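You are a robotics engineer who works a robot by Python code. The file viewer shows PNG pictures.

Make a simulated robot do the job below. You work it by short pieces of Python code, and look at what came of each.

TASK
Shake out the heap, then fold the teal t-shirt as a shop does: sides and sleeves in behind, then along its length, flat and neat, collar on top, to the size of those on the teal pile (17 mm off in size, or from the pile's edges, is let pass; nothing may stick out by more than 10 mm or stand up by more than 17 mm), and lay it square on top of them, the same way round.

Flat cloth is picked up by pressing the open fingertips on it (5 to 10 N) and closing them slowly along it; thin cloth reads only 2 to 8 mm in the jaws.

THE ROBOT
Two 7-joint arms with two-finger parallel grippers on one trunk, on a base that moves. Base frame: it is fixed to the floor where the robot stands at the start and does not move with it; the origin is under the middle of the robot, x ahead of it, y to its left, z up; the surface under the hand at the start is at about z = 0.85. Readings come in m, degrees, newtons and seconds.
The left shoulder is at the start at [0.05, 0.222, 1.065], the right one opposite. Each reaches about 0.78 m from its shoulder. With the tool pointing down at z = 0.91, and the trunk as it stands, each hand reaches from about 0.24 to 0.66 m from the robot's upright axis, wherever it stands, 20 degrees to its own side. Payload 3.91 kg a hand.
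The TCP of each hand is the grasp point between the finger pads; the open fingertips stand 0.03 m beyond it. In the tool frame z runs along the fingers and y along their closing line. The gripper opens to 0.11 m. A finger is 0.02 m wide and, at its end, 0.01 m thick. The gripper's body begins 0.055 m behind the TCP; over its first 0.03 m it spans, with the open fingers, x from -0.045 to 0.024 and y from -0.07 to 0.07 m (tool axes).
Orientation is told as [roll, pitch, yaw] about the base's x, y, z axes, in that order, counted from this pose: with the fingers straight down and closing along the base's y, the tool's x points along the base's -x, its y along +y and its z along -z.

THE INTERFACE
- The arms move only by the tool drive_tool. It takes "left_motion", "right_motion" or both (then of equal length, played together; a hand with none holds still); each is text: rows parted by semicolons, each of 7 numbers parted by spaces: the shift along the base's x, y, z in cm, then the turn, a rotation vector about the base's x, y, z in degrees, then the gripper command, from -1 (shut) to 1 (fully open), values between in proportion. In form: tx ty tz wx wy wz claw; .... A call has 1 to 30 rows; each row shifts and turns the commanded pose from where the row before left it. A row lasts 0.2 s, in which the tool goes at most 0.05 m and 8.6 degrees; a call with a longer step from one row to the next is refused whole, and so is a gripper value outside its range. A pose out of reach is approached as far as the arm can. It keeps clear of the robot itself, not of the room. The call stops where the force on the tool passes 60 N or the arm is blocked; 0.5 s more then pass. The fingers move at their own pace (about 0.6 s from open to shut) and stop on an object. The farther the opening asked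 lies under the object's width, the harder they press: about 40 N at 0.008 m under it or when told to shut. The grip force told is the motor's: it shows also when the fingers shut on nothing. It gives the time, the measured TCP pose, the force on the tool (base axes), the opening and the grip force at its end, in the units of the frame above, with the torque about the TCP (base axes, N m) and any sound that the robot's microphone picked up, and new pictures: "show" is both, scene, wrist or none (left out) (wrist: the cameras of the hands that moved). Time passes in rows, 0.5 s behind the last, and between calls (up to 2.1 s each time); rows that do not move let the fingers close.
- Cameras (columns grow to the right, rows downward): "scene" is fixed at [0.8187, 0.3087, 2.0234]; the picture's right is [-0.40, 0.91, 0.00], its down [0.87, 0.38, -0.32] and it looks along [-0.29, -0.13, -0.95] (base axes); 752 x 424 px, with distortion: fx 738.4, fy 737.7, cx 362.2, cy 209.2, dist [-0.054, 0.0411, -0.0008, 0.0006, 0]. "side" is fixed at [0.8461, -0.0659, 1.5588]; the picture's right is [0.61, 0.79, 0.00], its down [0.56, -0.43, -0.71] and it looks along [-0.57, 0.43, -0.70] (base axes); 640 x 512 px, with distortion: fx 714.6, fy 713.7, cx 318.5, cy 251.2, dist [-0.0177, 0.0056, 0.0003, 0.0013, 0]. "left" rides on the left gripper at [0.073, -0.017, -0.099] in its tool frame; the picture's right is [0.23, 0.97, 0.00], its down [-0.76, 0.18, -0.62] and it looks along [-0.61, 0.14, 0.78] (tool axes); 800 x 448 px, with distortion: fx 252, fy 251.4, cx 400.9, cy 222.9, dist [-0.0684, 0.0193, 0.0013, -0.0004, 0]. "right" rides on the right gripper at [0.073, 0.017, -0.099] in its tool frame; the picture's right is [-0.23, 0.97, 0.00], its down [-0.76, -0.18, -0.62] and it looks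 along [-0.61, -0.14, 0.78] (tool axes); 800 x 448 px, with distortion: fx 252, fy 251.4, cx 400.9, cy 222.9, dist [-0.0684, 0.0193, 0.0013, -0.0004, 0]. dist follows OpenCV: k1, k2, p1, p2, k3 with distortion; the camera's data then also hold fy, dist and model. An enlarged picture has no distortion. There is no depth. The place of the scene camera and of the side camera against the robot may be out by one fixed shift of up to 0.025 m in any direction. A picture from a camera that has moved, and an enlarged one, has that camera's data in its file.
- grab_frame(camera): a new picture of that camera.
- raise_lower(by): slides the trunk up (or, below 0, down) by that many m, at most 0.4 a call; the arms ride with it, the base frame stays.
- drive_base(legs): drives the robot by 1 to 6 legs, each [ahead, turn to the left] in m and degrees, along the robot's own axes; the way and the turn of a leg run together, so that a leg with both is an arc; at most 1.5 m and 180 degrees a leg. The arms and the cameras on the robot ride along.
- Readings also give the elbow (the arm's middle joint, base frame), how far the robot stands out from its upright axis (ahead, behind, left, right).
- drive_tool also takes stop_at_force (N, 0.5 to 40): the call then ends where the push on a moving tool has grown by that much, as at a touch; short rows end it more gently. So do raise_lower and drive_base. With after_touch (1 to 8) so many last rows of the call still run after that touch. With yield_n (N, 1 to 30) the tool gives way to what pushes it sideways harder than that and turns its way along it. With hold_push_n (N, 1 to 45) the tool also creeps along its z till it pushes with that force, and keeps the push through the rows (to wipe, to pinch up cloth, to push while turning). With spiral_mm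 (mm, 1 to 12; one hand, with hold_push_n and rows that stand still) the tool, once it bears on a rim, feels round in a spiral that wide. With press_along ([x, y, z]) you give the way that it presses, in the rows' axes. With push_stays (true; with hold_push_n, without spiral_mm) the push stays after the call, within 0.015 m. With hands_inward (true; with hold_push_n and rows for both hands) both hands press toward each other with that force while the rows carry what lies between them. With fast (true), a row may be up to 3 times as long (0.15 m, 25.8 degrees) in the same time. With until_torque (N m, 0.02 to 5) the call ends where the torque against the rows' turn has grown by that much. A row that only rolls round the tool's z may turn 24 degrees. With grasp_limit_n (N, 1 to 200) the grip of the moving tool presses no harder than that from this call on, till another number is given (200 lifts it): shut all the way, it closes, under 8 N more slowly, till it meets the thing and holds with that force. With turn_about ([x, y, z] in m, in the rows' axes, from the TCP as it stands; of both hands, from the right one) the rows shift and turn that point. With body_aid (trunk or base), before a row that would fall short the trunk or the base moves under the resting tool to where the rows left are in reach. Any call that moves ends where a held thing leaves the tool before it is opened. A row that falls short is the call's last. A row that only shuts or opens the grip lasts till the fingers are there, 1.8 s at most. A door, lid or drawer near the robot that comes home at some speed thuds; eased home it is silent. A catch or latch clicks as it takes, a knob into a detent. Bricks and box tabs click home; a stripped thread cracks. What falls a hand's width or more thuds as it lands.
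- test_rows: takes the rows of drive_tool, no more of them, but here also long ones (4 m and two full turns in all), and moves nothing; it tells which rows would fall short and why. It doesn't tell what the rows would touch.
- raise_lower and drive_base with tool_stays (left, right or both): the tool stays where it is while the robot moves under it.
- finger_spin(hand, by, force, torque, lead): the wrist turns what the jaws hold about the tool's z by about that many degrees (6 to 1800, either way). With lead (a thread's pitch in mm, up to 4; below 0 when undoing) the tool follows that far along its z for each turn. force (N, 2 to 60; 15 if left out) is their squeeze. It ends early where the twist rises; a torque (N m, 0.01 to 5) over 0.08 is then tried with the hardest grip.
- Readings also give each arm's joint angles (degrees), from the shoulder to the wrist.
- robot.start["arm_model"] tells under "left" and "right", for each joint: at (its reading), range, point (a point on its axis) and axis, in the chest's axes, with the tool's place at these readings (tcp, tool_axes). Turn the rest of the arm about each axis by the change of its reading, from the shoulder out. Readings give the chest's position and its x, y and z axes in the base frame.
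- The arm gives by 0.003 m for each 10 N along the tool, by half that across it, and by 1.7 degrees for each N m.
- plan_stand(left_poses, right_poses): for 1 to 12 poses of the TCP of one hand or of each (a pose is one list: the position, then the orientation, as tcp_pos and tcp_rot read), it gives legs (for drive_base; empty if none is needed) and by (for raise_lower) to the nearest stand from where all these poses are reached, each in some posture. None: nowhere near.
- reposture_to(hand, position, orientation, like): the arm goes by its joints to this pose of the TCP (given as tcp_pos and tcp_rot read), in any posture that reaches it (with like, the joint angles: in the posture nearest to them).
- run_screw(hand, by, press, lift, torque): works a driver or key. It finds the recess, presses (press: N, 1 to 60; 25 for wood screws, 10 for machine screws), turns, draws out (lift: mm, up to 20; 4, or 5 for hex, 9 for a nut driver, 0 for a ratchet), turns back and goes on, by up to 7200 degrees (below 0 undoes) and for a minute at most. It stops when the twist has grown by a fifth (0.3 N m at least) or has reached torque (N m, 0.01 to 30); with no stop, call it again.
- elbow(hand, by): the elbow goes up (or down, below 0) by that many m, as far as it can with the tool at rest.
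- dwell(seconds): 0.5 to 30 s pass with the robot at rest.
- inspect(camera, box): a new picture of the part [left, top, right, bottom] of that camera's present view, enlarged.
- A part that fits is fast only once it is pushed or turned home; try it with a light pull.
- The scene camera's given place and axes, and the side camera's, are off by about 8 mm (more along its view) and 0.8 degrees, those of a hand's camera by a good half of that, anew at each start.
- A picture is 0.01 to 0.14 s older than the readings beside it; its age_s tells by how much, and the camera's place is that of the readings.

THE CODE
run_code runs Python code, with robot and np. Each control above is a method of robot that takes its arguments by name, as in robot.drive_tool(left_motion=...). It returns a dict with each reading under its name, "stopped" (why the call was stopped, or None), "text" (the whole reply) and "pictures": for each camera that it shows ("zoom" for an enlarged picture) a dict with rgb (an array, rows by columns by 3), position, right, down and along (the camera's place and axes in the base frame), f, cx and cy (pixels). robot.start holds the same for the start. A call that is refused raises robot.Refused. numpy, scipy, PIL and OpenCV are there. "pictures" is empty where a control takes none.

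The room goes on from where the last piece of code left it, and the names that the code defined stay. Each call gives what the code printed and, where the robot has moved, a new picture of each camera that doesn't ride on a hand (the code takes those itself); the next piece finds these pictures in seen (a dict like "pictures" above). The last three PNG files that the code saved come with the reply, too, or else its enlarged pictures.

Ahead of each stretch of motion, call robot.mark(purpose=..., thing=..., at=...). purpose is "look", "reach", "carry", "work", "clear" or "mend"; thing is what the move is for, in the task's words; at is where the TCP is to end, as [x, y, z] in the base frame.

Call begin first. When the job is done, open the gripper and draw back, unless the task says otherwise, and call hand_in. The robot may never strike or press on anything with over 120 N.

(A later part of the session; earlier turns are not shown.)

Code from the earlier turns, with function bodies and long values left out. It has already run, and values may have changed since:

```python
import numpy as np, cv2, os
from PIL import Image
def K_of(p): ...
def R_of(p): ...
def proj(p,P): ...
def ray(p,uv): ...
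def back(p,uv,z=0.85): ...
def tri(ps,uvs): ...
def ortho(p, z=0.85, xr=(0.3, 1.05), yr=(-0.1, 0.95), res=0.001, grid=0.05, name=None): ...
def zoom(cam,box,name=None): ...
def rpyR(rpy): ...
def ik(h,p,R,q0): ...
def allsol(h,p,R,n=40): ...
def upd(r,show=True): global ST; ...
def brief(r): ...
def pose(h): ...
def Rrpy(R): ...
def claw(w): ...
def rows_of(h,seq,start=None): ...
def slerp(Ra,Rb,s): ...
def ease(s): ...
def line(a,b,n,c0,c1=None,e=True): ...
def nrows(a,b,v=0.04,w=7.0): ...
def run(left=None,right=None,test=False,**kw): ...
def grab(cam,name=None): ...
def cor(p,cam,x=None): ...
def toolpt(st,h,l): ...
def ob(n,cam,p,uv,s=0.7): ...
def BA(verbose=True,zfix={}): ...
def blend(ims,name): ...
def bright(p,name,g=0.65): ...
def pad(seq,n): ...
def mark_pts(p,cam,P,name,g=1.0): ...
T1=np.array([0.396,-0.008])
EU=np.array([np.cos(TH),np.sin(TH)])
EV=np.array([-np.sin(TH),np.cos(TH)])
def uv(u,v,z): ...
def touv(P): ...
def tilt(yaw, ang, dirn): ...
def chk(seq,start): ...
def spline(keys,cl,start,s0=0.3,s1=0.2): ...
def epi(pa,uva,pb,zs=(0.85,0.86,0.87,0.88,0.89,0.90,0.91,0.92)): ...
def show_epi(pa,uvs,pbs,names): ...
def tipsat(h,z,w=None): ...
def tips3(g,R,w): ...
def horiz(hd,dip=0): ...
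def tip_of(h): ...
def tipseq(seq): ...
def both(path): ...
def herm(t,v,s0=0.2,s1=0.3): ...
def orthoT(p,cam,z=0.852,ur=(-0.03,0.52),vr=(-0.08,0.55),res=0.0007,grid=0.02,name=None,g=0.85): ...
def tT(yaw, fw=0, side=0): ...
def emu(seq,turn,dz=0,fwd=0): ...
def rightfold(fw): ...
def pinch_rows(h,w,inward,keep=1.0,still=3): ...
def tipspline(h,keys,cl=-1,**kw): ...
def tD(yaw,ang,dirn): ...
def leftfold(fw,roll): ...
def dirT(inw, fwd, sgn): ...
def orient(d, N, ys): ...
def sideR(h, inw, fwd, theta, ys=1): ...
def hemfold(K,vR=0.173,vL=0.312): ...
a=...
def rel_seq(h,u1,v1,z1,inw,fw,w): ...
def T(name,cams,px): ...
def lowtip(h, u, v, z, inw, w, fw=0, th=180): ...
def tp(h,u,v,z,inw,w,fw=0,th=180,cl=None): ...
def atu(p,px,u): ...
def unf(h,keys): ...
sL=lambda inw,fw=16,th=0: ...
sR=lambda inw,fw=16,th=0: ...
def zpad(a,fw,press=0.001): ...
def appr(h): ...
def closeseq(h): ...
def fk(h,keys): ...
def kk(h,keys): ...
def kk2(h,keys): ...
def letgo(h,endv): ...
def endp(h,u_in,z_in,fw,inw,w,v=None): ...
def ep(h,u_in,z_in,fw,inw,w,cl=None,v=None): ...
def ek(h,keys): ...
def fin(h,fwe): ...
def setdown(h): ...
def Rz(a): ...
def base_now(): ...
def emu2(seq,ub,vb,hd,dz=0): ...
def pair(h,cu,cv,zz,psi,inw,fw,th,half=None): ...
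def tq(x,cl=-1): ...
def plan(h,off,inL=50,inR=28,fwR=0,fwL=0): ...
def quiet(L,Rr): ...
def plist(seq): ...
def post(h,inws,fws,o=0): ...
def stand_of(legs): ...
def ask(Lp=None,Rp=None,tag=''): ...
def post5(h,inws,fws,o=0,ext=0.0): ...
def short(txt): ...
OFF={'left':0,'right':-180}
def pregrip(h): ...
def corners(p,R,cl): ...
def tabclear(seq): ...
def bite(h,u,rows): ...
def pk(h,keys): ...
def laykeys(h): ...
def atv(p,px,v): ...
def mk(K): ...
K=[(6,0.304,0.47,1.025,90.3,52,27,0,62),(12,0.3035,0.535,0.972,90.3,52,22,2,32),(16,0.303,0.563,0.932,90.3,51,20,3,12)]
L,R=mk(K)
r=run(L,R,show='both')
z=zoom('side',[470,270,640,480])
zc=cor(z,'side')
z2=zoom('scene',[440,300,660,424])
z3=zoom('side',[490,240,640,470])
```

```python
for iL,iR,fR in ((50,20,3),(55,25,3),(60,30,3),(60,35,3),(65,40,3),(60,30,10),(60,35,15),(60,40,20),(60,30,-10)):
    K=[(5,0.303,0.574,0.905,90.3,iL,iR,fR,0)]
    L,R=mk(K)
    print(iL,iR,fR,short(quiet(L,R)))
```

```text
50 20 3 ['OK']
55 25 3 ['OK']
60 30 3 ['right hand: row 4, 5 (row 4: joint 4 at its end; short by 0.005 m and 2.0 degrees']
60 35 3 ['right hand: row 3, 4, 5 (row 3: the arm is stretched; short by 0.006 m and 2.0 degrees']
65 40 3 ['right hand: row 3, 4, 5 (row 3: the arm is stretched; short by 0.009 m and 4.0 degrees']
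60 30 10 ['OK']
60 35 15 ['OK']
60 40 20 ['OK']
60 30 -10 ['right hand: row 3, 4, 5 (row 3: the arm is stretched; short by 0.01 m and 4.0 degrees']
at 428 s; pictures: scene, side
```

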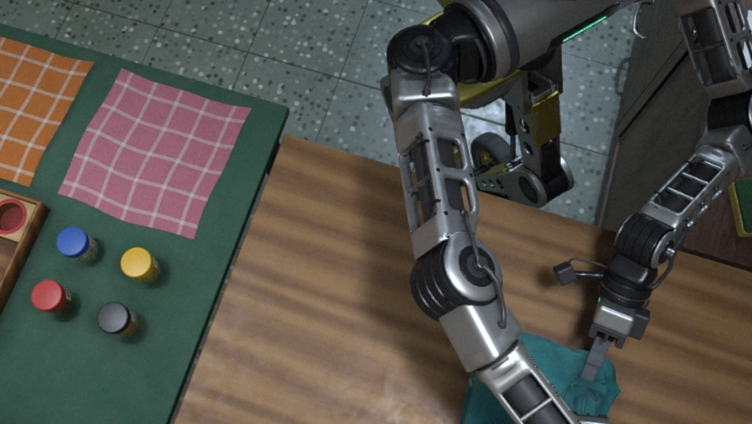

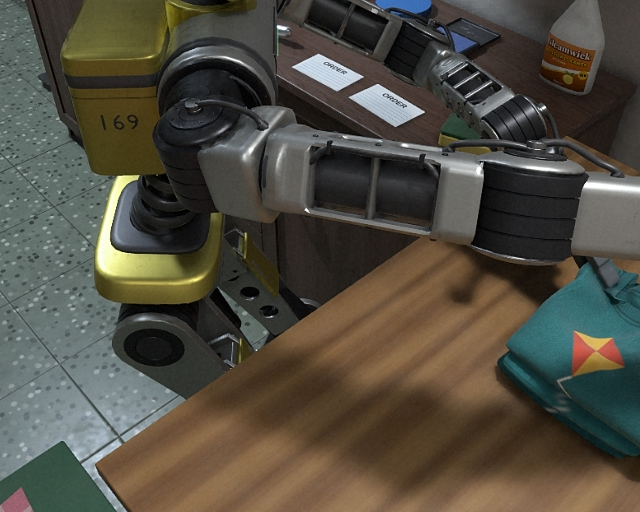

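```python
K=[(5,0.303,0.575,0.904,90.3,54,28,7,0)]
L,R=mk(K)
print(chk(L,pose('left')),chk(R,pose('right')),short(quiet(L,R)))
r=run(L,R,show='both')
print(r['stopped'],[touv(tip_of(h)) for h in ('left','right')])
bright(r['pictures']['left'],'L.png',0.8); bright(r['pictures']['right'],'R.png',0.8)
z=zoom('side',[470,270,640,480]); z2=zoom('scene',[440,300,660,424])
a=np.array(Image.fromarray(z['rgb']).resize((530,424))); Image.fromarray(np.hstack([a,z2['rgb']])).save('z.png')
```

```text
(5, np.float64(0.0087), np.float64(2.53)) (5, np.float64(0.0086), np.float64(3.17)) ['OK']
t 429.4 stopped: None
  left [0.5688, 0.5871, 0.9229] [-54.5, 0.3, 96.1] F [4.7, 0.8, 1.2] w 0.0072 g 30.8 q [57, 0, -72, 83, 29, -53, 122]
  right [0.6952, 0.5974, 0.9332] [27.9, -6.1, 93.1] F [-6.3, -0.6, 7.8] w 0.0069 g 30.6 q [90, 22, -120, 18, -38, 97, 134]
  base [0.1379, 0.2883, 55.4] chest [0.1345, 0.286, 1.1442] ["left joints allow a turn about the tool's z of: [240.0, -90.0]", "right joints allow a turn about the tool's z of: [40.0, -310.0]", 'stops so far: 1']
None [array([0.258, 0.574, 0.905]), array([0.347, 0.574, 0.907])]
Traceback (most recent call last):
  File "code194", line 8, in <module>
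    a=np.array(Image.fromarray(z['rgb']).resize((530,424))); Image.fromarray(np.hstack([a,z2['rgb']])).save('z.png')
                                                                             ~~~~~~~~~^^^^^^^^^^^^^^^
ValueError: all the input array dimensions except for the concatenation axis must match exactly, but along dimension 0, the array at index 0 has size 424 and the array at index 1 has size 421
at 432 s; pictures: scene, side, L.png, R.png
```

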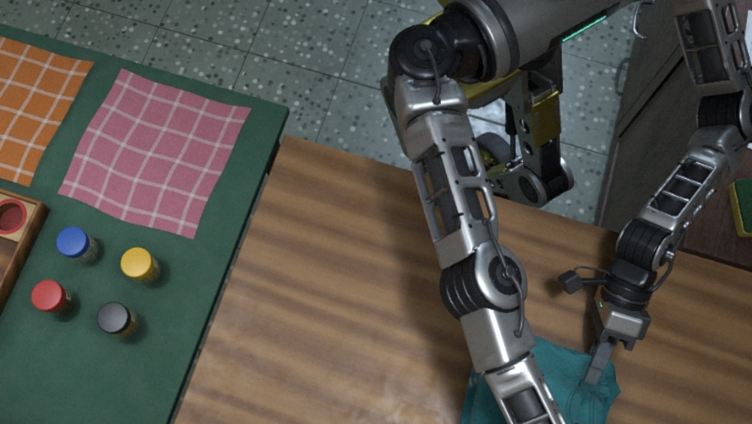

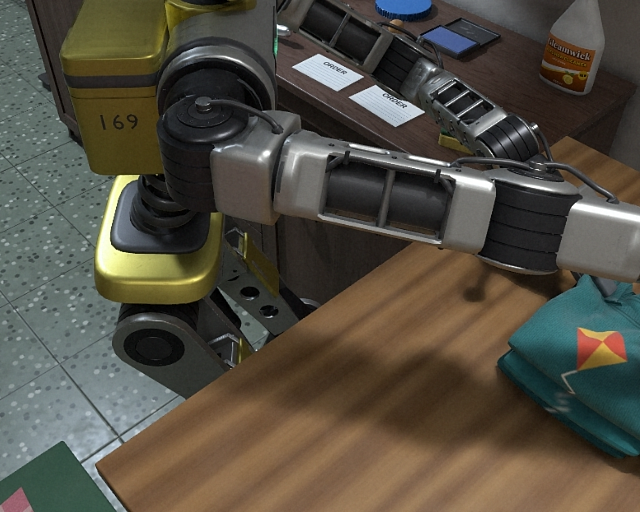

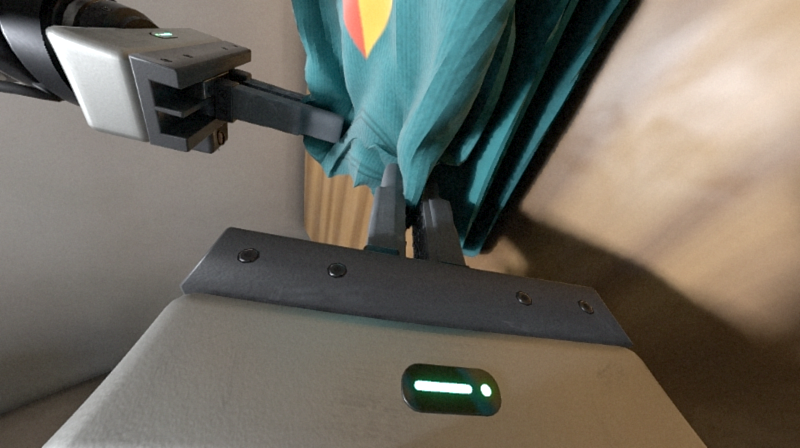

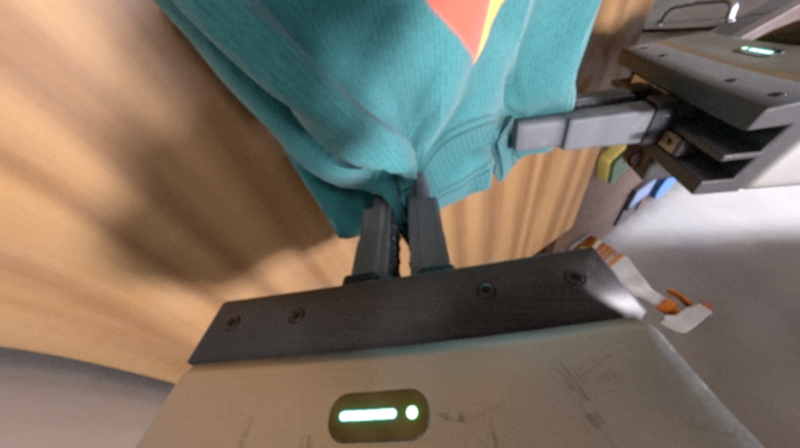

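```python
z=zoom('side',[470,270,640,480]); z2=zoom('scene',[520,320,660,424])
bright(z,'z.png',0.8); bright(z2,'z2.png',0.8)
z4=zoom('left',[250,0,620,280]); bright(z4,'z4.png',0.8)
```

```text
at 436 s; pictures: z.png, z2.png, z4.png
```

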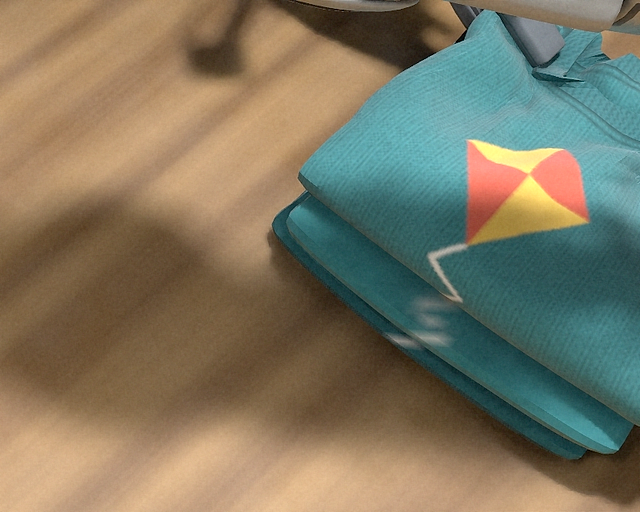

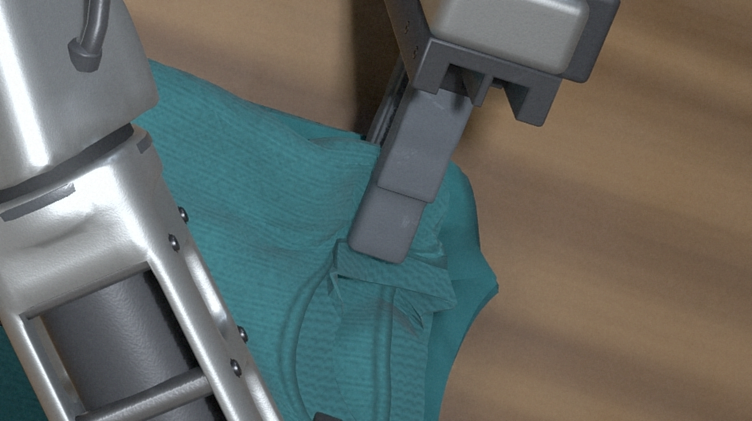

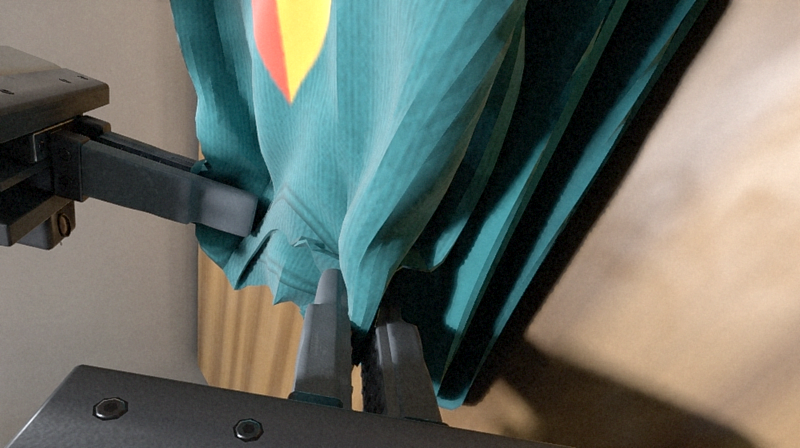

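```python
zc=cor(z,'side')
for nm,px in (('near',(299,178)),('mid',(460,303)),('mid2',(540,360)),('far',(635,425))):
    print(nm,[np.round(touv(back(zc,px,zz)),3).tolist() for zz in (0.89,0.897,0.905,0.91)])
z2c=cor(z2,'scene')
for nm,px,zz in (('my neck pt',(458,308),0.912),('my back collar',(425,400),0.905),('my shoulder',(440,245),0.91),('pile neck',(498,290),0.885),('pile sh',(465,175),0.88),('pile back collar',(440,410),0.885),('my side',(250,103),0.905),('my side2',(375,145),0.92),('front collar',(280,380),0.91)):
    print(nm,np.round(touv(back(z2c,px,zz)),3).tolist())
im=orthoT(z2,'scene',z=0.905,ur=(0.19,0.33),vr=(0.46,0.66),res=0.00025,grid=0.01,name='o.png')
```

```text
near [[[0.217, 0.435, 0.89]], [[0.219, 0.429, 0.897]], [[0.222, 0.423, 0.905]], [[0.224, 0.419, 0.91]]]
mid [[[0.31, 0.43, 0.89]], [[0.312, 0.425, 0.897]], [[0.314, 0.418, 0.905]], [[0.315, 0.415, 0.91]]]
mid2 [[[0.351, 0.43, 0.89]], [[0.352, 0.425, 0.897]], [[0.354, 0.419, 0.905]], [[0.354, 0.415, 0.91]]]
far [[[0.397, 0.432, 0.89]], [[0.397, 0.426, 0.897]], [[0.398, 0.42, 0.905]], [[0.398, 0.416, 0.91]]]
my neck pt [[0.275, 0.606, 0.912]]
my back collar [[0.309, 0.603, 0.905]]
my shoulder [[0.254, 0.595, 0.91]]
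pile neck [[0.259, 0.626, 0.885]]
pile sh [[0.22, 0.608, 0.88]]
pile back collar [[0.308, 0.614, 0.885]]
my side [[0.224, 0.518, 0.905]]
my side2 [[0.228, 0.562, 0.92]]
front collar [[0.319, 0.55, 0.91]]
at 436 s; pictures: o.png
```

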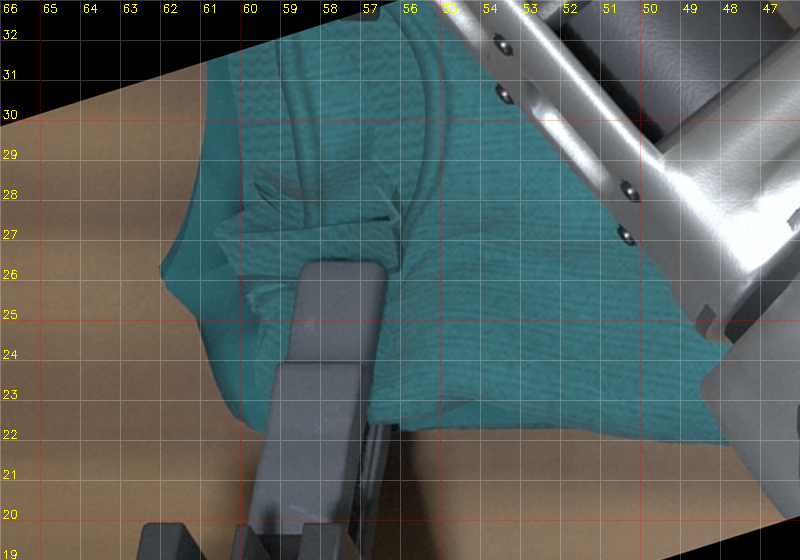

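```python
def Rp(h,inw,fw=0,th=0,psi=90.3): return Rz(psi)@sideR(h,inw,fw,th+OFF[h])
c1=claw(0.016)
def cls(n,n_open,c): return [c]*n
KL=[(5,uv(0.232,0.575,0.921),Rp('left',52)),(8,uv(0.208,0.577,0.945),Rp('left',44)),(15,uv(0.215,0.585,1.02),Rp('left',15))]
KR=[(5,uv(0.372,0.575,0.924),Rp('right',20,7)),(8,uv(0.392,0.573,0.955),Rp('right',10,7)),(15,uv(0.37,0.50,1.03),Rp('right',0,3))]
L=[(*pose('left'),c1)]*3+tipspline('left',KL,c1)
R=[(*pose('right'),c1)]*3+tipspline('right',KR,c1)
print(chk(L,pose('left')),chk(R,pose('right')),short(quiet(L,R)))
print([np.round(touv(s[0]+s[1]@np.array([0,0,0.03])),3).tolist() for s in R])
print([np.round(touv(s[0]+s[1]@np.array([0,0,0.03])),3).tolist() for s in L])
```

```text
(18, np.float64(0.0152), np.float64(4.14)) (18, np.float64(0.0203), np.float64(3.33)) ['OK']
[[0.347, 0.574, 0.907], [0.347, 0.574, 0.907], [0.347, 0.574, 0.907], [0.35, 0.575, 0.908], [0.354, 0.575, 0.911], [0.36, 0.575, 0.915], [0.366, 0.575, 0.919], [0.372, 0.575, 0.924], [0.38, 0.574, 0.932], [0.388, 0.573, 0.943], [0.392, 0.573, 0.955], [0.391, 0.569, 0.967], [0.388, 0.559, 0.98], [0.384, 0.546, 0.993], [0.379, 0.531, 1.006], [0.375, 0.517, 1.017], [0.372, 0.506, 1.026], [0.37, 0.5, 1.03]]
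[[0.258, 0.574, 0.905], [0.258, 0.574, 0.905], [0.258, 0.574, 0.905], [0.256, 0.574, 0.907], [0.251, 0.574, 0.909], [0.245, 0.574, 0.913], [0.239, 0.575, 0.917], [0.232, 0.575, 0.921], [0.223, 0.576, 0.927], [0.213, 0.577, 0.936], [0.208, 0.577, 0.945], [0.208, 0.577, 0.955], [0.209, 0.578, 0.968], [0.211, 0.58, 0.982], [0.212, 0.582, 0.995], [0.213, 0.583, 1.007], [0.214, 0.584, 1.015], [0.215, 0.585, 1.02]]
at 439 s; pictures: scene, side
```

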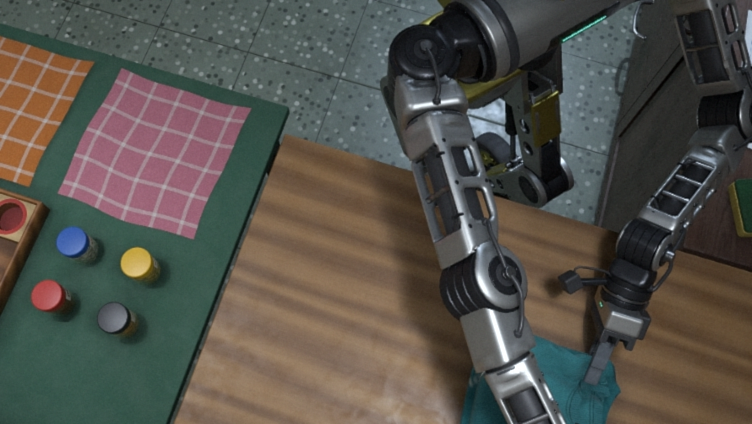

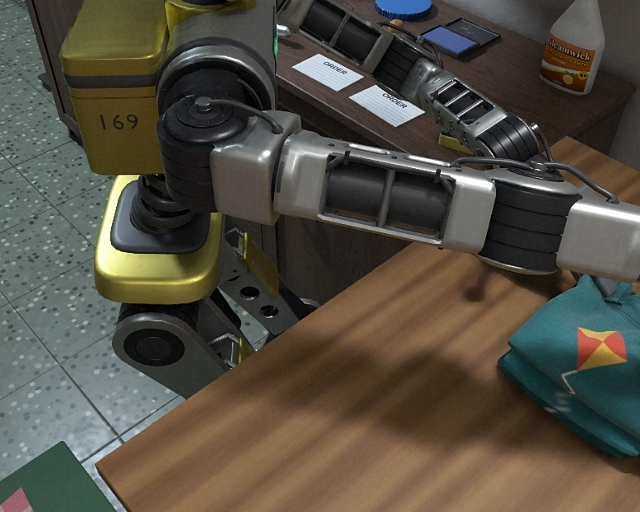

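```python
c1=claw(0.020)
L=[(*pose('left'),c1)]*3+tipspline('left',KL,c1)
R=[(*pose('right'),c1)]*3+tipspline('right',KR,c1)
robot.mark(purpose='clear',thing='teal t-shirt on the pile',at=[float(x) for x in uv(0.37,0.50,1.06)])
r=run(L,R,show='both')
print(r['stopped'],[touv(tip_of(h)) for h in ('left','right')])
bright(r['pictures']['left'],'L.png',0.8); bright(r['pictures']['right'],'R.png',0.8)
z=zoom('side',[470,270,640,480]); bright(z,'z.png',0.8)
```

```text
t 444.6 stopped: None
  left [0.539, 0.595, 1.0466] [-14.2, 0.0, 96.3] F [0.4, 0.7, -0.4] w 0.0202 g 0.1 q [86, -17, -61, 55, 64, -98, 106]
  right [0.7137, 0.5267, 1.057] [-0.2, -3.5, 95.7] F [-0.8, 2.4, -1.7] w 0.0198 g 0.0 q [124, 45, -128, 73, -63, 83, 158]
  base [0.1379, 0.2883, 55.4] chest [0.1347, 0.2864, 1.1438] ["left joints allow a turn about the tool's z of: [280.0, -70.0]", "right joints allow a turn about the tool's z of: [20.0, -330.0]", 'stops so far: 1']
None [array([0.213, 0.585, 1.018]), array([0.372, 0.5  , 1.027])]
at 445 s; pictures: scene, side, L.png, R.png, z.png
```

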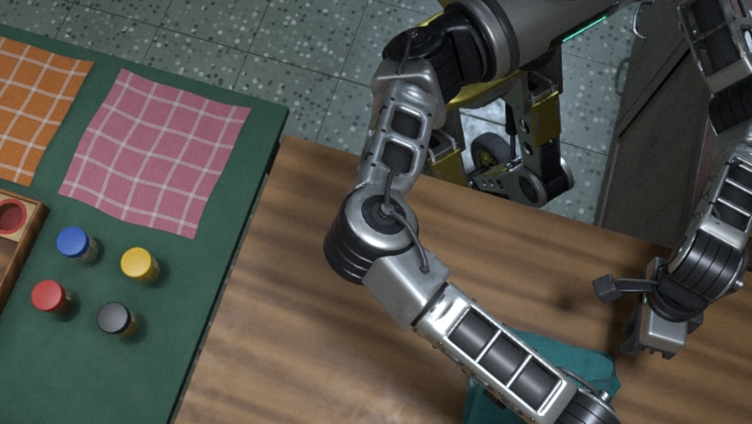

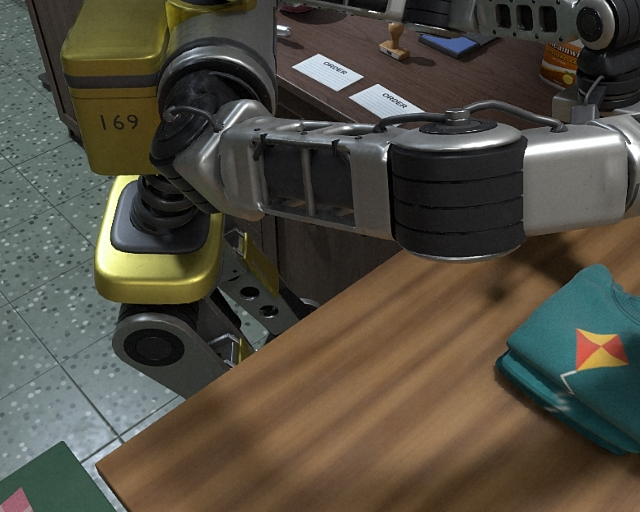

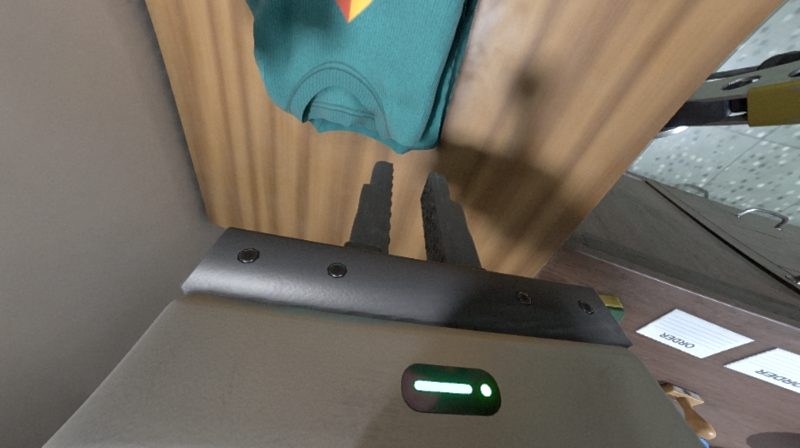

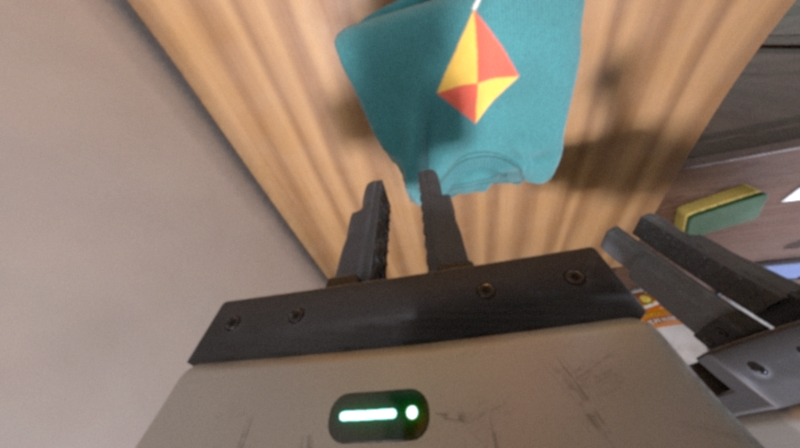

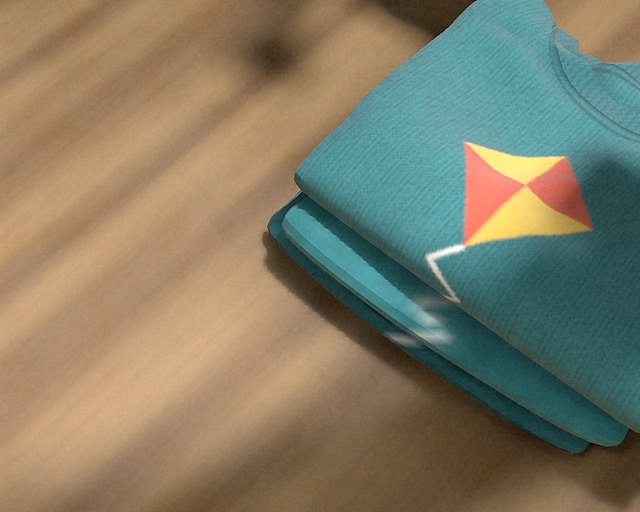

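```python
zl=zoom('left',[230,0,500,170]); zr=zoom('right',[310,0,620,220]); zs=zoom('side',[480,245,640,470]); zc_=zoom('scene',[450,310,650,424])
bright(zl,'zl.png',0.8); bright(zr,'zr.png',0.8); bright(zs,'zs.png',0.8)
```

```text
at 445 s; pictures: zl.png, zr.png, zs.png
```

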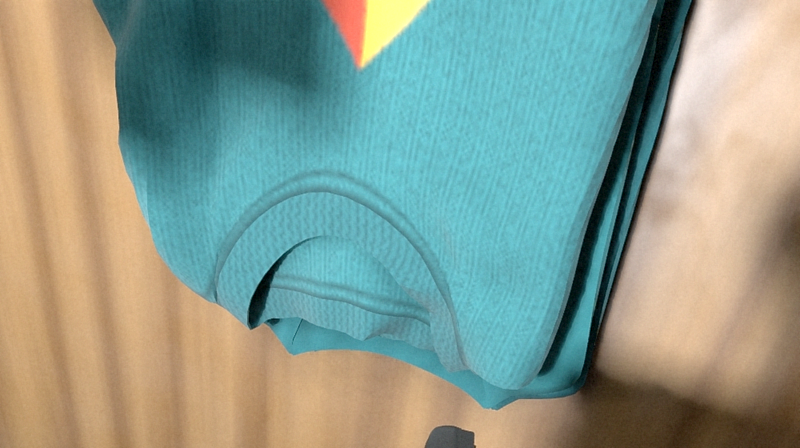

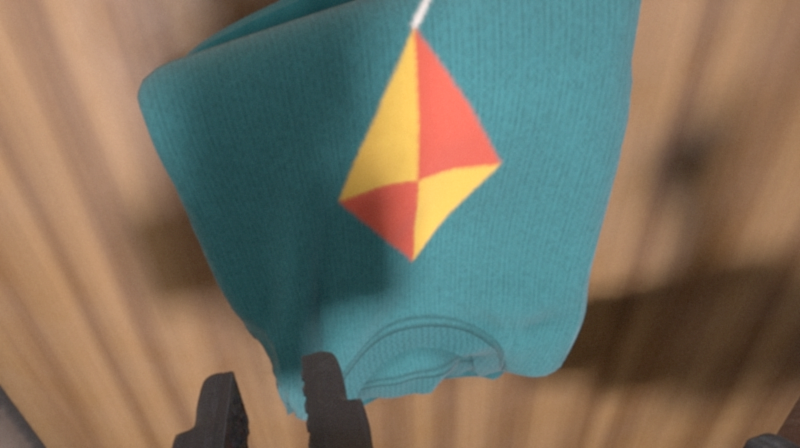

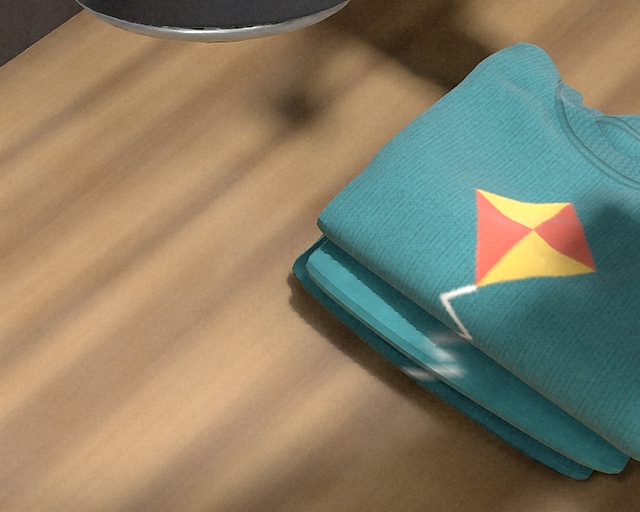

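```python
pl=grab('left'); pr=grab('right')
kw=dict(z=0.912,ur=(0.18,0.44),vr=(0.38,0.66),res=0.0004,grid=0.02)
a=orthoT(zr,'right',**kw); b=orthoT(zl,'left',**kw); c=orthoT(zs,'side',**kw); d=orthoT(zc_,'scene',**kw)
Image.fromarray(np.hstack([a,b])).save('o1.png'); Image.fromarray(np.hstack([c,d])).save('o2.png')
bright(zc_,'zc.png',0.8)
```

```text
at 445 s; pictures: o1.png, o2.png, zc.png
```

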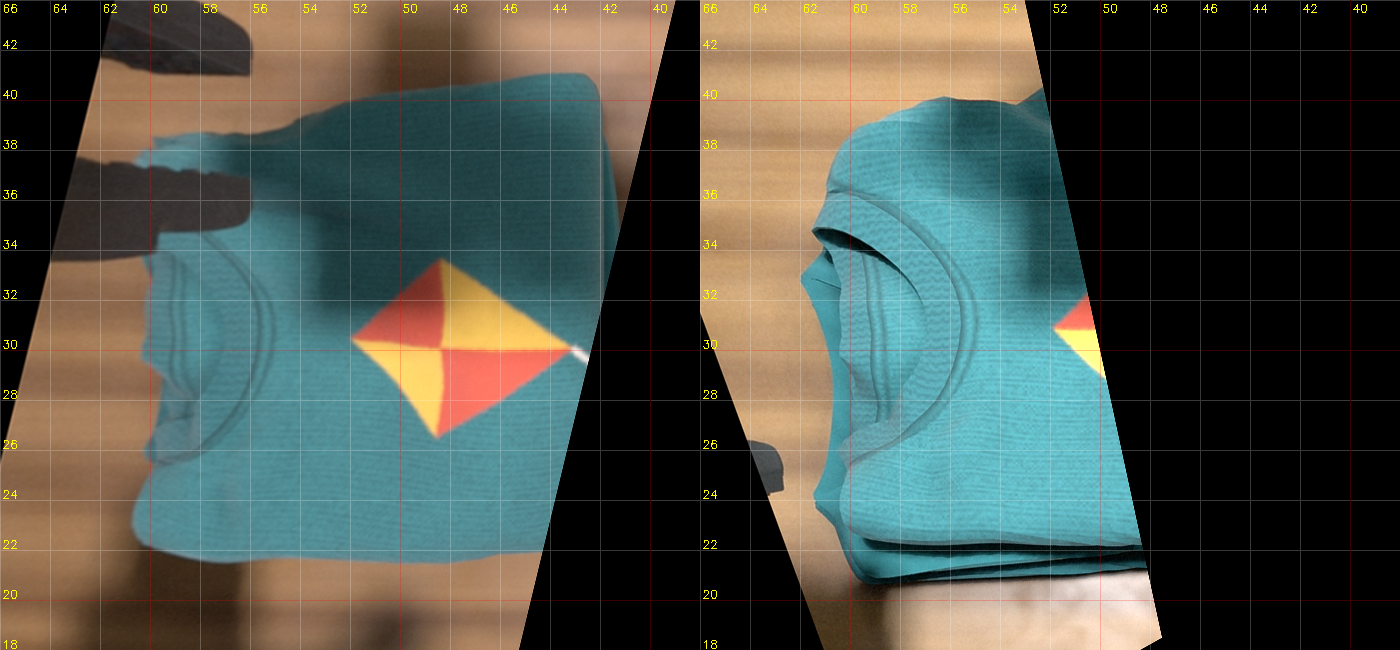

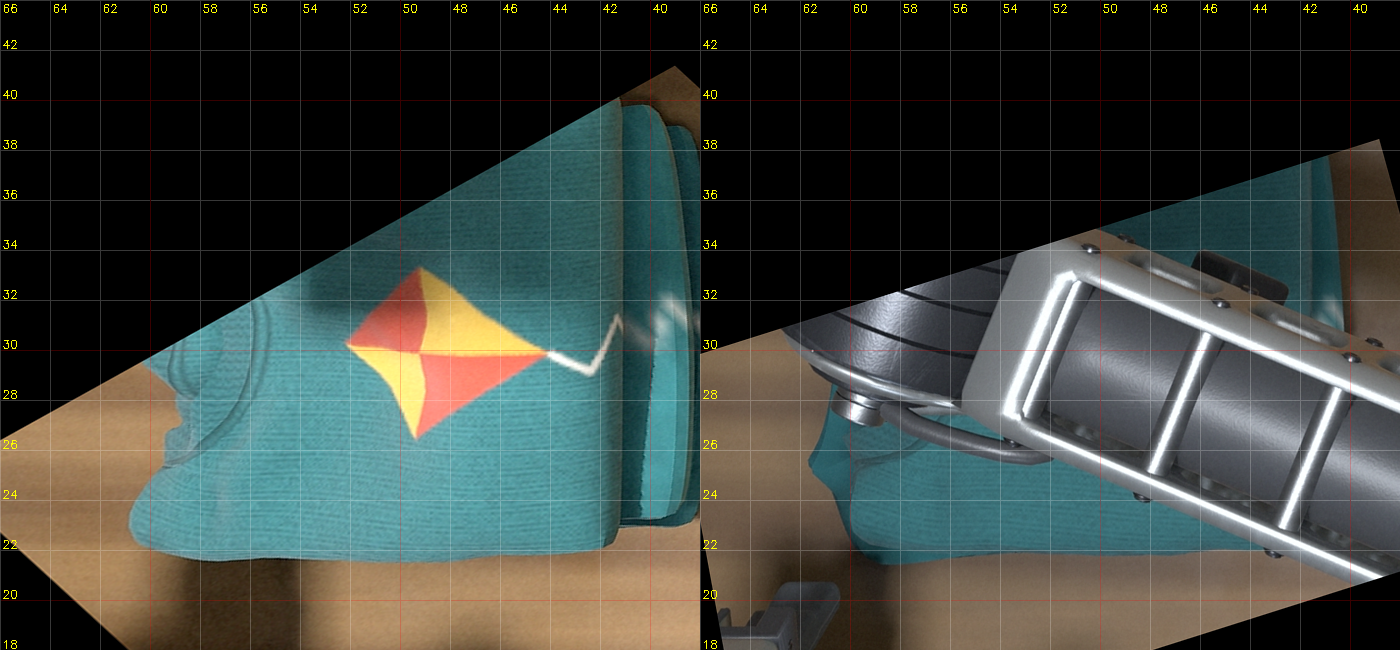

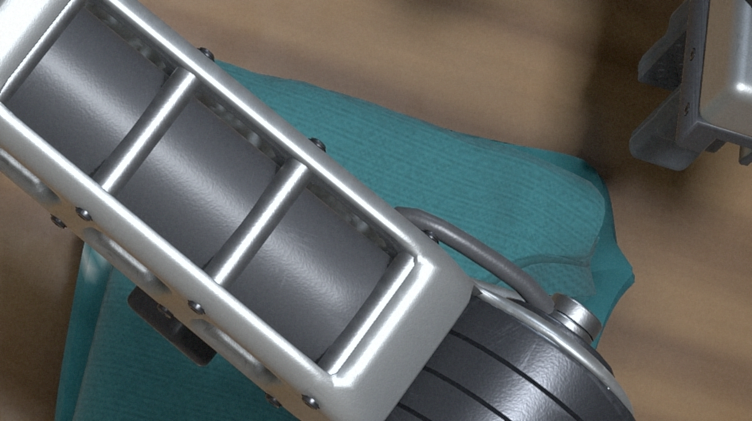

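```python
Z={'left':zl,'right':zr,'side':zs,'scene':zc_}
def TT(name,d):
    ps=[cor(Z[c],c) for c in d]; 
    A=np.zeros((3,3)); b=np.zeros(3); rs=[]
    for p,px in zip(ps,d.values()):
        r_=ray(p,px).ravel(); r_=r_/np.linalg.norm(r_); o=np.array(p['position']); M=np.eye(3)-np.outer(r_,r_); A+=M; b+=M@o; rs.append((M,o))
    X=np.linalg.solve(A,b)
    print(name,np.round(touv(X),4).tolist(),'res mm',[round(1000*np.linalg.norm(M@(X-o)),1) for M,o in rs]); return X
TT('kite top',{'left':(361,69),'right':(412,262),'side':(573,203)})
TT('kite centre',{'right':(418,182),'side':(533,230)})
TT('kite near',{'right':(502,162),'side':(476,189)})
TT('kite far',{'right':(338,202),'side':(596,270)})
TT('kite bottom',{'right':(415,28),'side':(476,287)})
TT('near shoulder',{'left':(520,388),'right':(545,376),'side':(527,44)})
TT('near collar-seam end',{'left':(467,370),'right':(503,372),'side':(560,80)})
TT('front collar',{'left':(320,185),'right':(425,320)})
```

```text
kite top [0.3054, 0.5184, 0.917] res mm [np.float64(0.6), np.float64(0.3), np.float64(0.9)]
kite centre [0.3026, 0.4814, 0.9239] res mm [np.float64(0.7), np.float64(0.7)]
kite near [0.2692, 0.4817, 0.9255] res mm [np.float64(0.4), np.float64(0.4)]
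kite far [0.337, 0.4801, 0.9268] res mm [np.float64(0.9), np.float64(0.9)]
kite bottom [0.3025, 0.4309, 0.9241] res mm [np.float64(0.5), np.float64(0.5)]
near shoulder [0.2297, 0.6024, 0.9155] res mm [np.float64(1.6), np.float64(3.4), np.float64(2.7)]
near collar-seam end [0.2524, 0.603, 0.906] res mm [np.float64(1.8), np.float64(0.3), np.float64(2.0)]
front collar [0.306, 0.5465, 0.934] res mm [np.float64(5.1), np.float64(5.1)]
at 445 s; pictures: none, as the robot has not moved
```

```python
zz_=cor(zoom('scene',[420,280,640,424]),'scene')
for nm,px in (('kite top',(420,357)),('kite near',(358,262)),('kite far',(330,397)),('kite ctr',(343,332)),('collar seam front',(478,385)),('neck pt',(638,325)),('shoulder',(610,240)),('back collar',(597,415))):
    print(nm,np.round(touv(back(zz_,px,0.886)),3).tolist())
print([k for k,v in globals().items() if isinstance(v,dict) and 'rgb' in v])
```

```text
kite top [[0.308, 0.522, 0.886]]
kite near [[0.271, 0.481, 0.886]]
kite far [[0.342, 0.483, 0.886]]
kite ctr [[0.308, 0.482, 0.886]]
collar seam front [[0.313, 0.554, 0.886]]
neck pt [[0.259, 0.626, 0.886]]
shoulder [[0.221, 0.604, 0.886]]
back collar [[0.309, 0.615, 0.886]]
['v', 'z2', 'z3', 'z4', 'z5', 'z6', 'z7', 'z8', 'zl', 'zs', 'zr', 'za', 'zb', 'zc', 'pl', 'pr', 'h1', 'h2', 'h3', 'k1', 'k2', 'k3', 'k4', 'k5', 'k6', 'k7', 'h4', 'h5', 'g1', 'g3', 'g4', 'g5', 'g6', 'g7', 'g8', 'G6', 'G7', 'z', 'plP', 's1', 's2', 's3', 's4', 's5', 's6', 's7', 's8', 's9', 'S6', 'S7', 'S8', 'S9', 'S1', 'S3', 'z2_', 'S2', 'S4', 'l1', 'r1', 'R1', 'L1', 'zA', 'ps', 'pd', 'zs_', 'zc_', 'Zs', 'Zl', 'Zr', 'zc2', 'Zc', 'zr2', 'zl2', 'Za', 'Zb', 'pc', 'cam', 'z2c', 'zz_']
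at 445 s; pictures: 892_zoom.png
```

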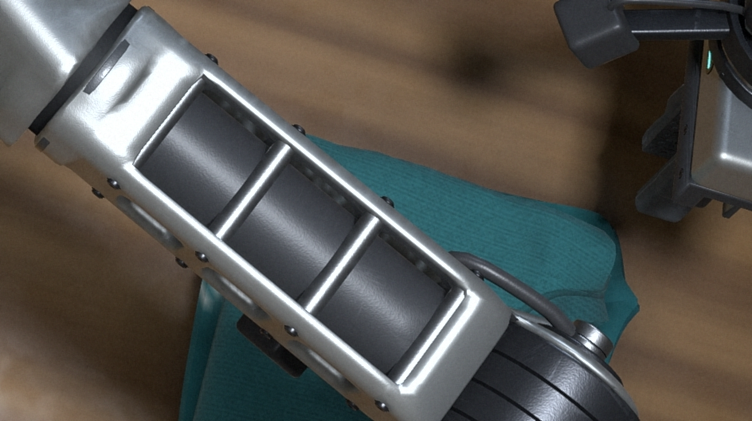

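```python
for inw,zt,ut in ((70,0.925,0.15),(65,0.92,0.15),(70,0.93,0.17)):
    KL=[(7,uv(0.17,0.53,0.98),Rp('left',42)),(13,uv(ut,0.485,zt),Rp('left',inw))]
    L=tipspline('left',KL,-1)
    print(inw,chk(L,pose('left')),short(quiet(L,None)))
    P,Rm=L[-1][:2]; print(np.round(touv(P+Rm@np.array([0.073,-0.017,-0.099])),3))
```

```text
70 (13, np.float64(0.0174), np.float64(4.67)) ['OK']
[0.035 0.411 0.985]
65 (13, np.float64(0.018), np.float64(3.97)) ['OK']
[0.041 0.411 0.99 ]
70 (13, np.float64(0.0157), np.float64(4.67)) ['OK']
[0.055 0.411 0.99 ]
at 445 s; pictures: scene, side
```

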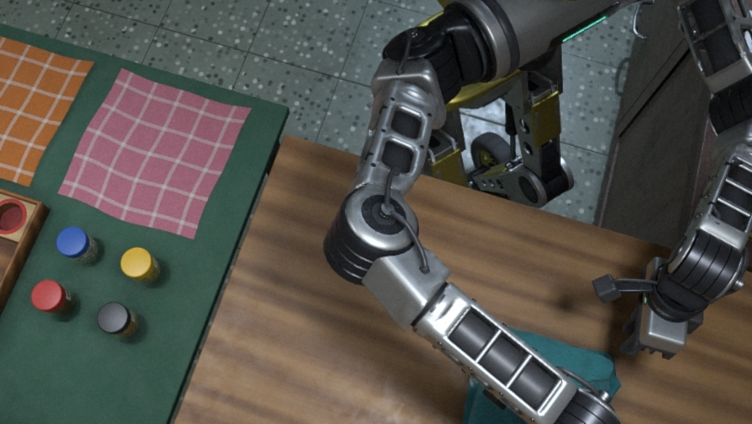

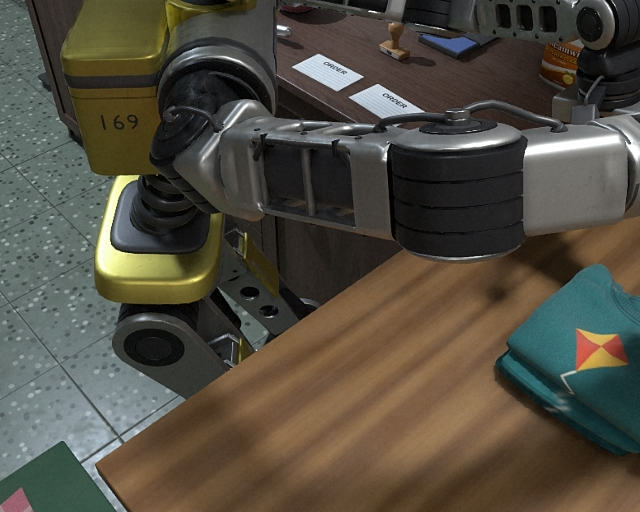

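```python
KL=[(7,uv(0.172,0.535,0.975),Rp('left',44)),(13,uv(0.165,0.485,0.925),Rp('left',76))]
L=tipspline('left',KL,c1)
print(chk(L,pose('left')),short(quiet(L,None)),tabclear(L).min())
robot.mark(purpose='look',thing='side of the teal t-shirt on the pile',at=[float(x) for x in L[-1][0]])
r=run(L,None,show='wrist')
bright(r['pictures']['left'],'L.png',0.7)
zl=zoom('left',[330,0,640,260]); bright(zl,'zl.png',0.6)
```

```text
(13, np.float64(0.0168), np.float64(5.33)) ['OK'] 0.028
t 447.7 stopped: None
  left [0.4808, 0.4881, 0.9314] [-76.0, -0.1, 96.6] F [-0.5, -2.0, 0.3] w 0.0202 g 0.1 q [41, 9, -83, 112, -16, -53, 149]
  right [0.7137, 0.527, 1.0566] [-0.1, -3.5, 95.7] F [-1.1, 1.5, -0.6] w 0.0198 g 0.1 q [124, 45, -128, 73, -63, 83, 158]
  base [0.1379, 0.2883, 55.4] chest [0.1349, 0.2864, 1.1442] ["left joints allow a turn about the tool's z of: [360.0, -60.0]", 'stops so far: 1']
at 448 s; pictures: scene, side, L.png, zl.png
```

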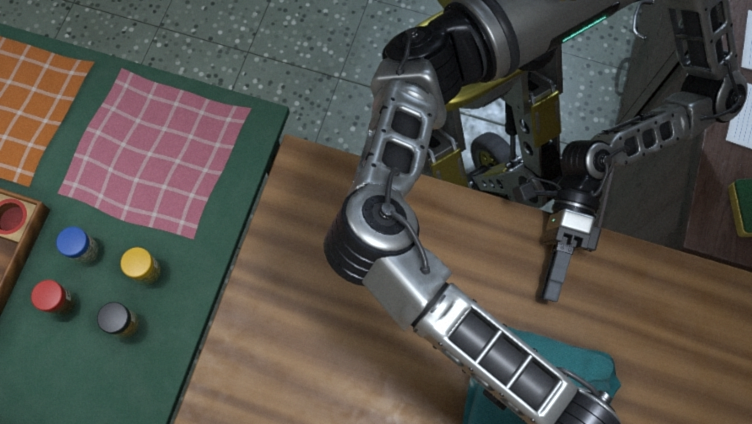

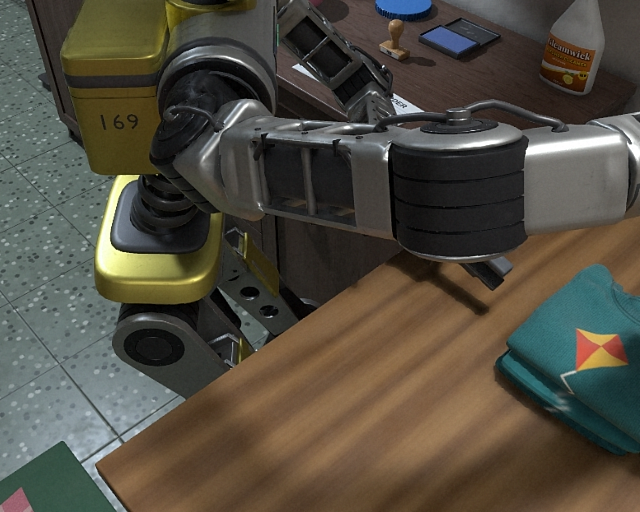

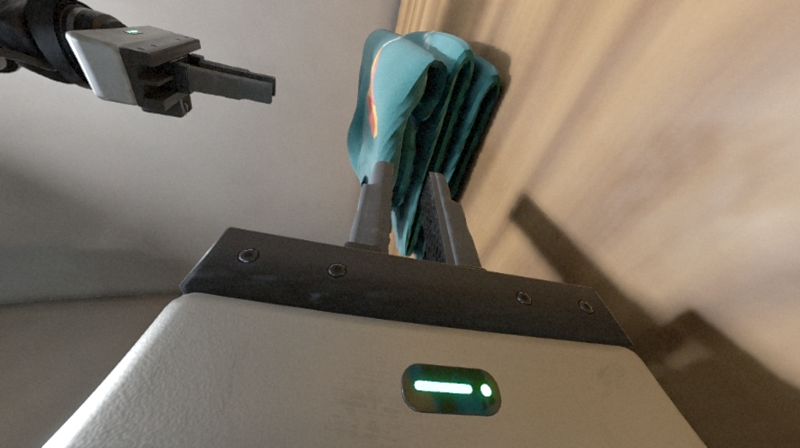

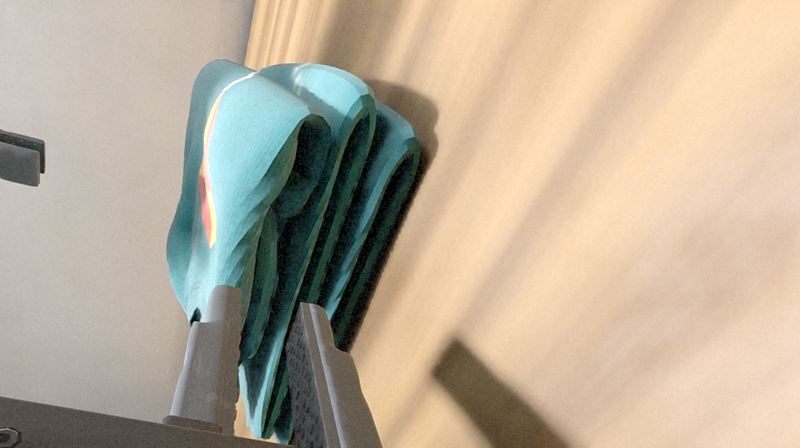

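```python
def orthoS(p,cam,u=0.222,vr=(0.38,0.65),zr=(0.845,0.96),res=0.0002,name=None,g=0.55):
    p=cor(p,cam)
    zs_=np.arange(zr[1],zr[0],-res); vs=np.arange(vr[1],vr[0],-res)
    Zz,V=np.meshgrid(zs_,vs,indexing='ij')
    XY=T1+u*EU+V.reshape(-1,1)*EV
    q=proj(p,np.c_[XY,Zz.reshape(-1)]).astype(np.float32)
    src=p['rgb'].astype(float)/255; src=((src/np.percentile(src,99.5)).clip(0,1)**g*255).astype(np.uint8)
    im=np.ascontiguousarray(cv2.remap(src,q[:,0].reshape(V.shape),q[:,1].reshape(V.shape),cv2.INTER_CUBIC))
    ov=im.copy()
    for k in range(int(np.ceil(zr[0]*100)),int(zr[1]*100)+1):
        r_=int(round((zr[1]-k/100)/res)); cv2.line(ov,(0,r_),(im.shape[1],r_),(255,255,255),1)
    for k in range(int(np.ceil(vr[0]*50)),int(vr[1]*50)+1):
        c_=int(round((vr[1]-k/50)/res)); cv2.line(ov,(c_,0),(c_,im.shape[0]),(255,255,255),1)
    im=cv2.addWeighted(im,0.85,ov,0.15,0)
    for k in range(int(np.ceil(zr[0]*100)),int(zr[1]*100)+1): cv2.putText(im,str(k),(2,int(round((zr[1]-k/100)/res))-2),0,0.4,(255,255,0),1)
    for k in range(int(np.ceil(vr[0]*50)),int(vr[1]*50)+1): cv2.putText(im,str(2*k),(int(round((vr[1]-k/50)/res))+2,12),0,0.4,(255,0,0),1)
    if name: Image.fromarray(im).save(name)
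    return im
zl=zoom('left',[330,15,520,265])
orthoS(zl,'left',name='s.png')
zl2=zoom('left',[370,20,510,170]); 
im=zl2['rgb'].astype(float)/255; im=(im/np.percentile(im,99)).clip(0,1)**0.5
Image.fromarray((np.rot90(im,-1)*255).astype(np.uint8)).save('zl2.png')
```

```text
at 448 s; pictures: s.png, zl2.png
```

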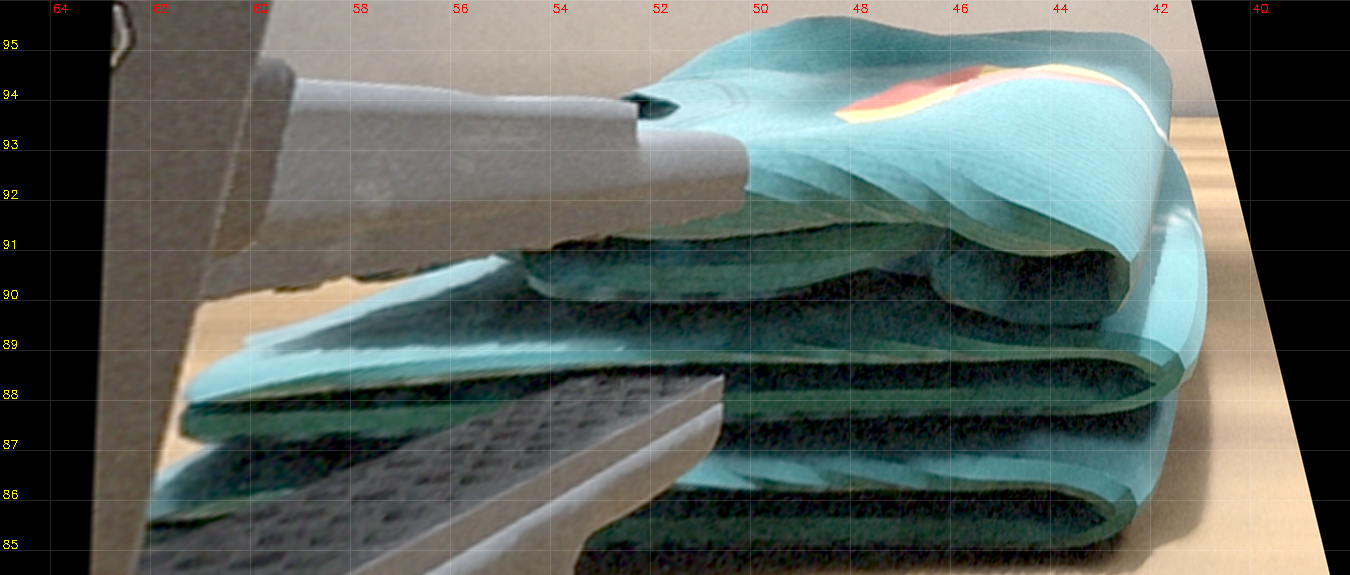

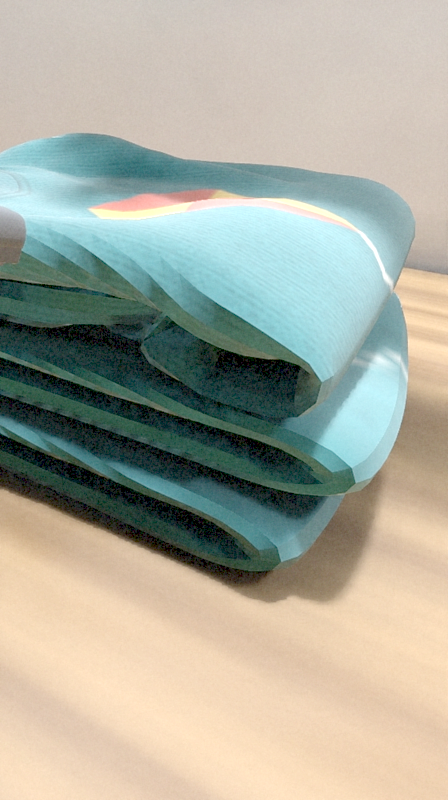

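```python
names=['Za','Zb','Zc','Zs','Zl','Zr','zA','zc2','zr2','zl2','pd','R1','L1','l1','r1','S4']
ims=[]
for n in names:
    p=globals()[n]; im=np.array(Image.fromarray(p['rgb']).resize((400,260))); cv2.putText(im,n,(5,20),0,0.7,(255,255,0),2); ims.append(im)
Image.fromarray(np.vstack([np.hstack(ims[i:i+4]) for i in range(0,16,4)])).save('old.png')
cl_=cor(zl,'left'); print(touv(cl_['position']))
```

```text
[0.044 0.411 0.977]
at 448 s; pictures: old.png
```

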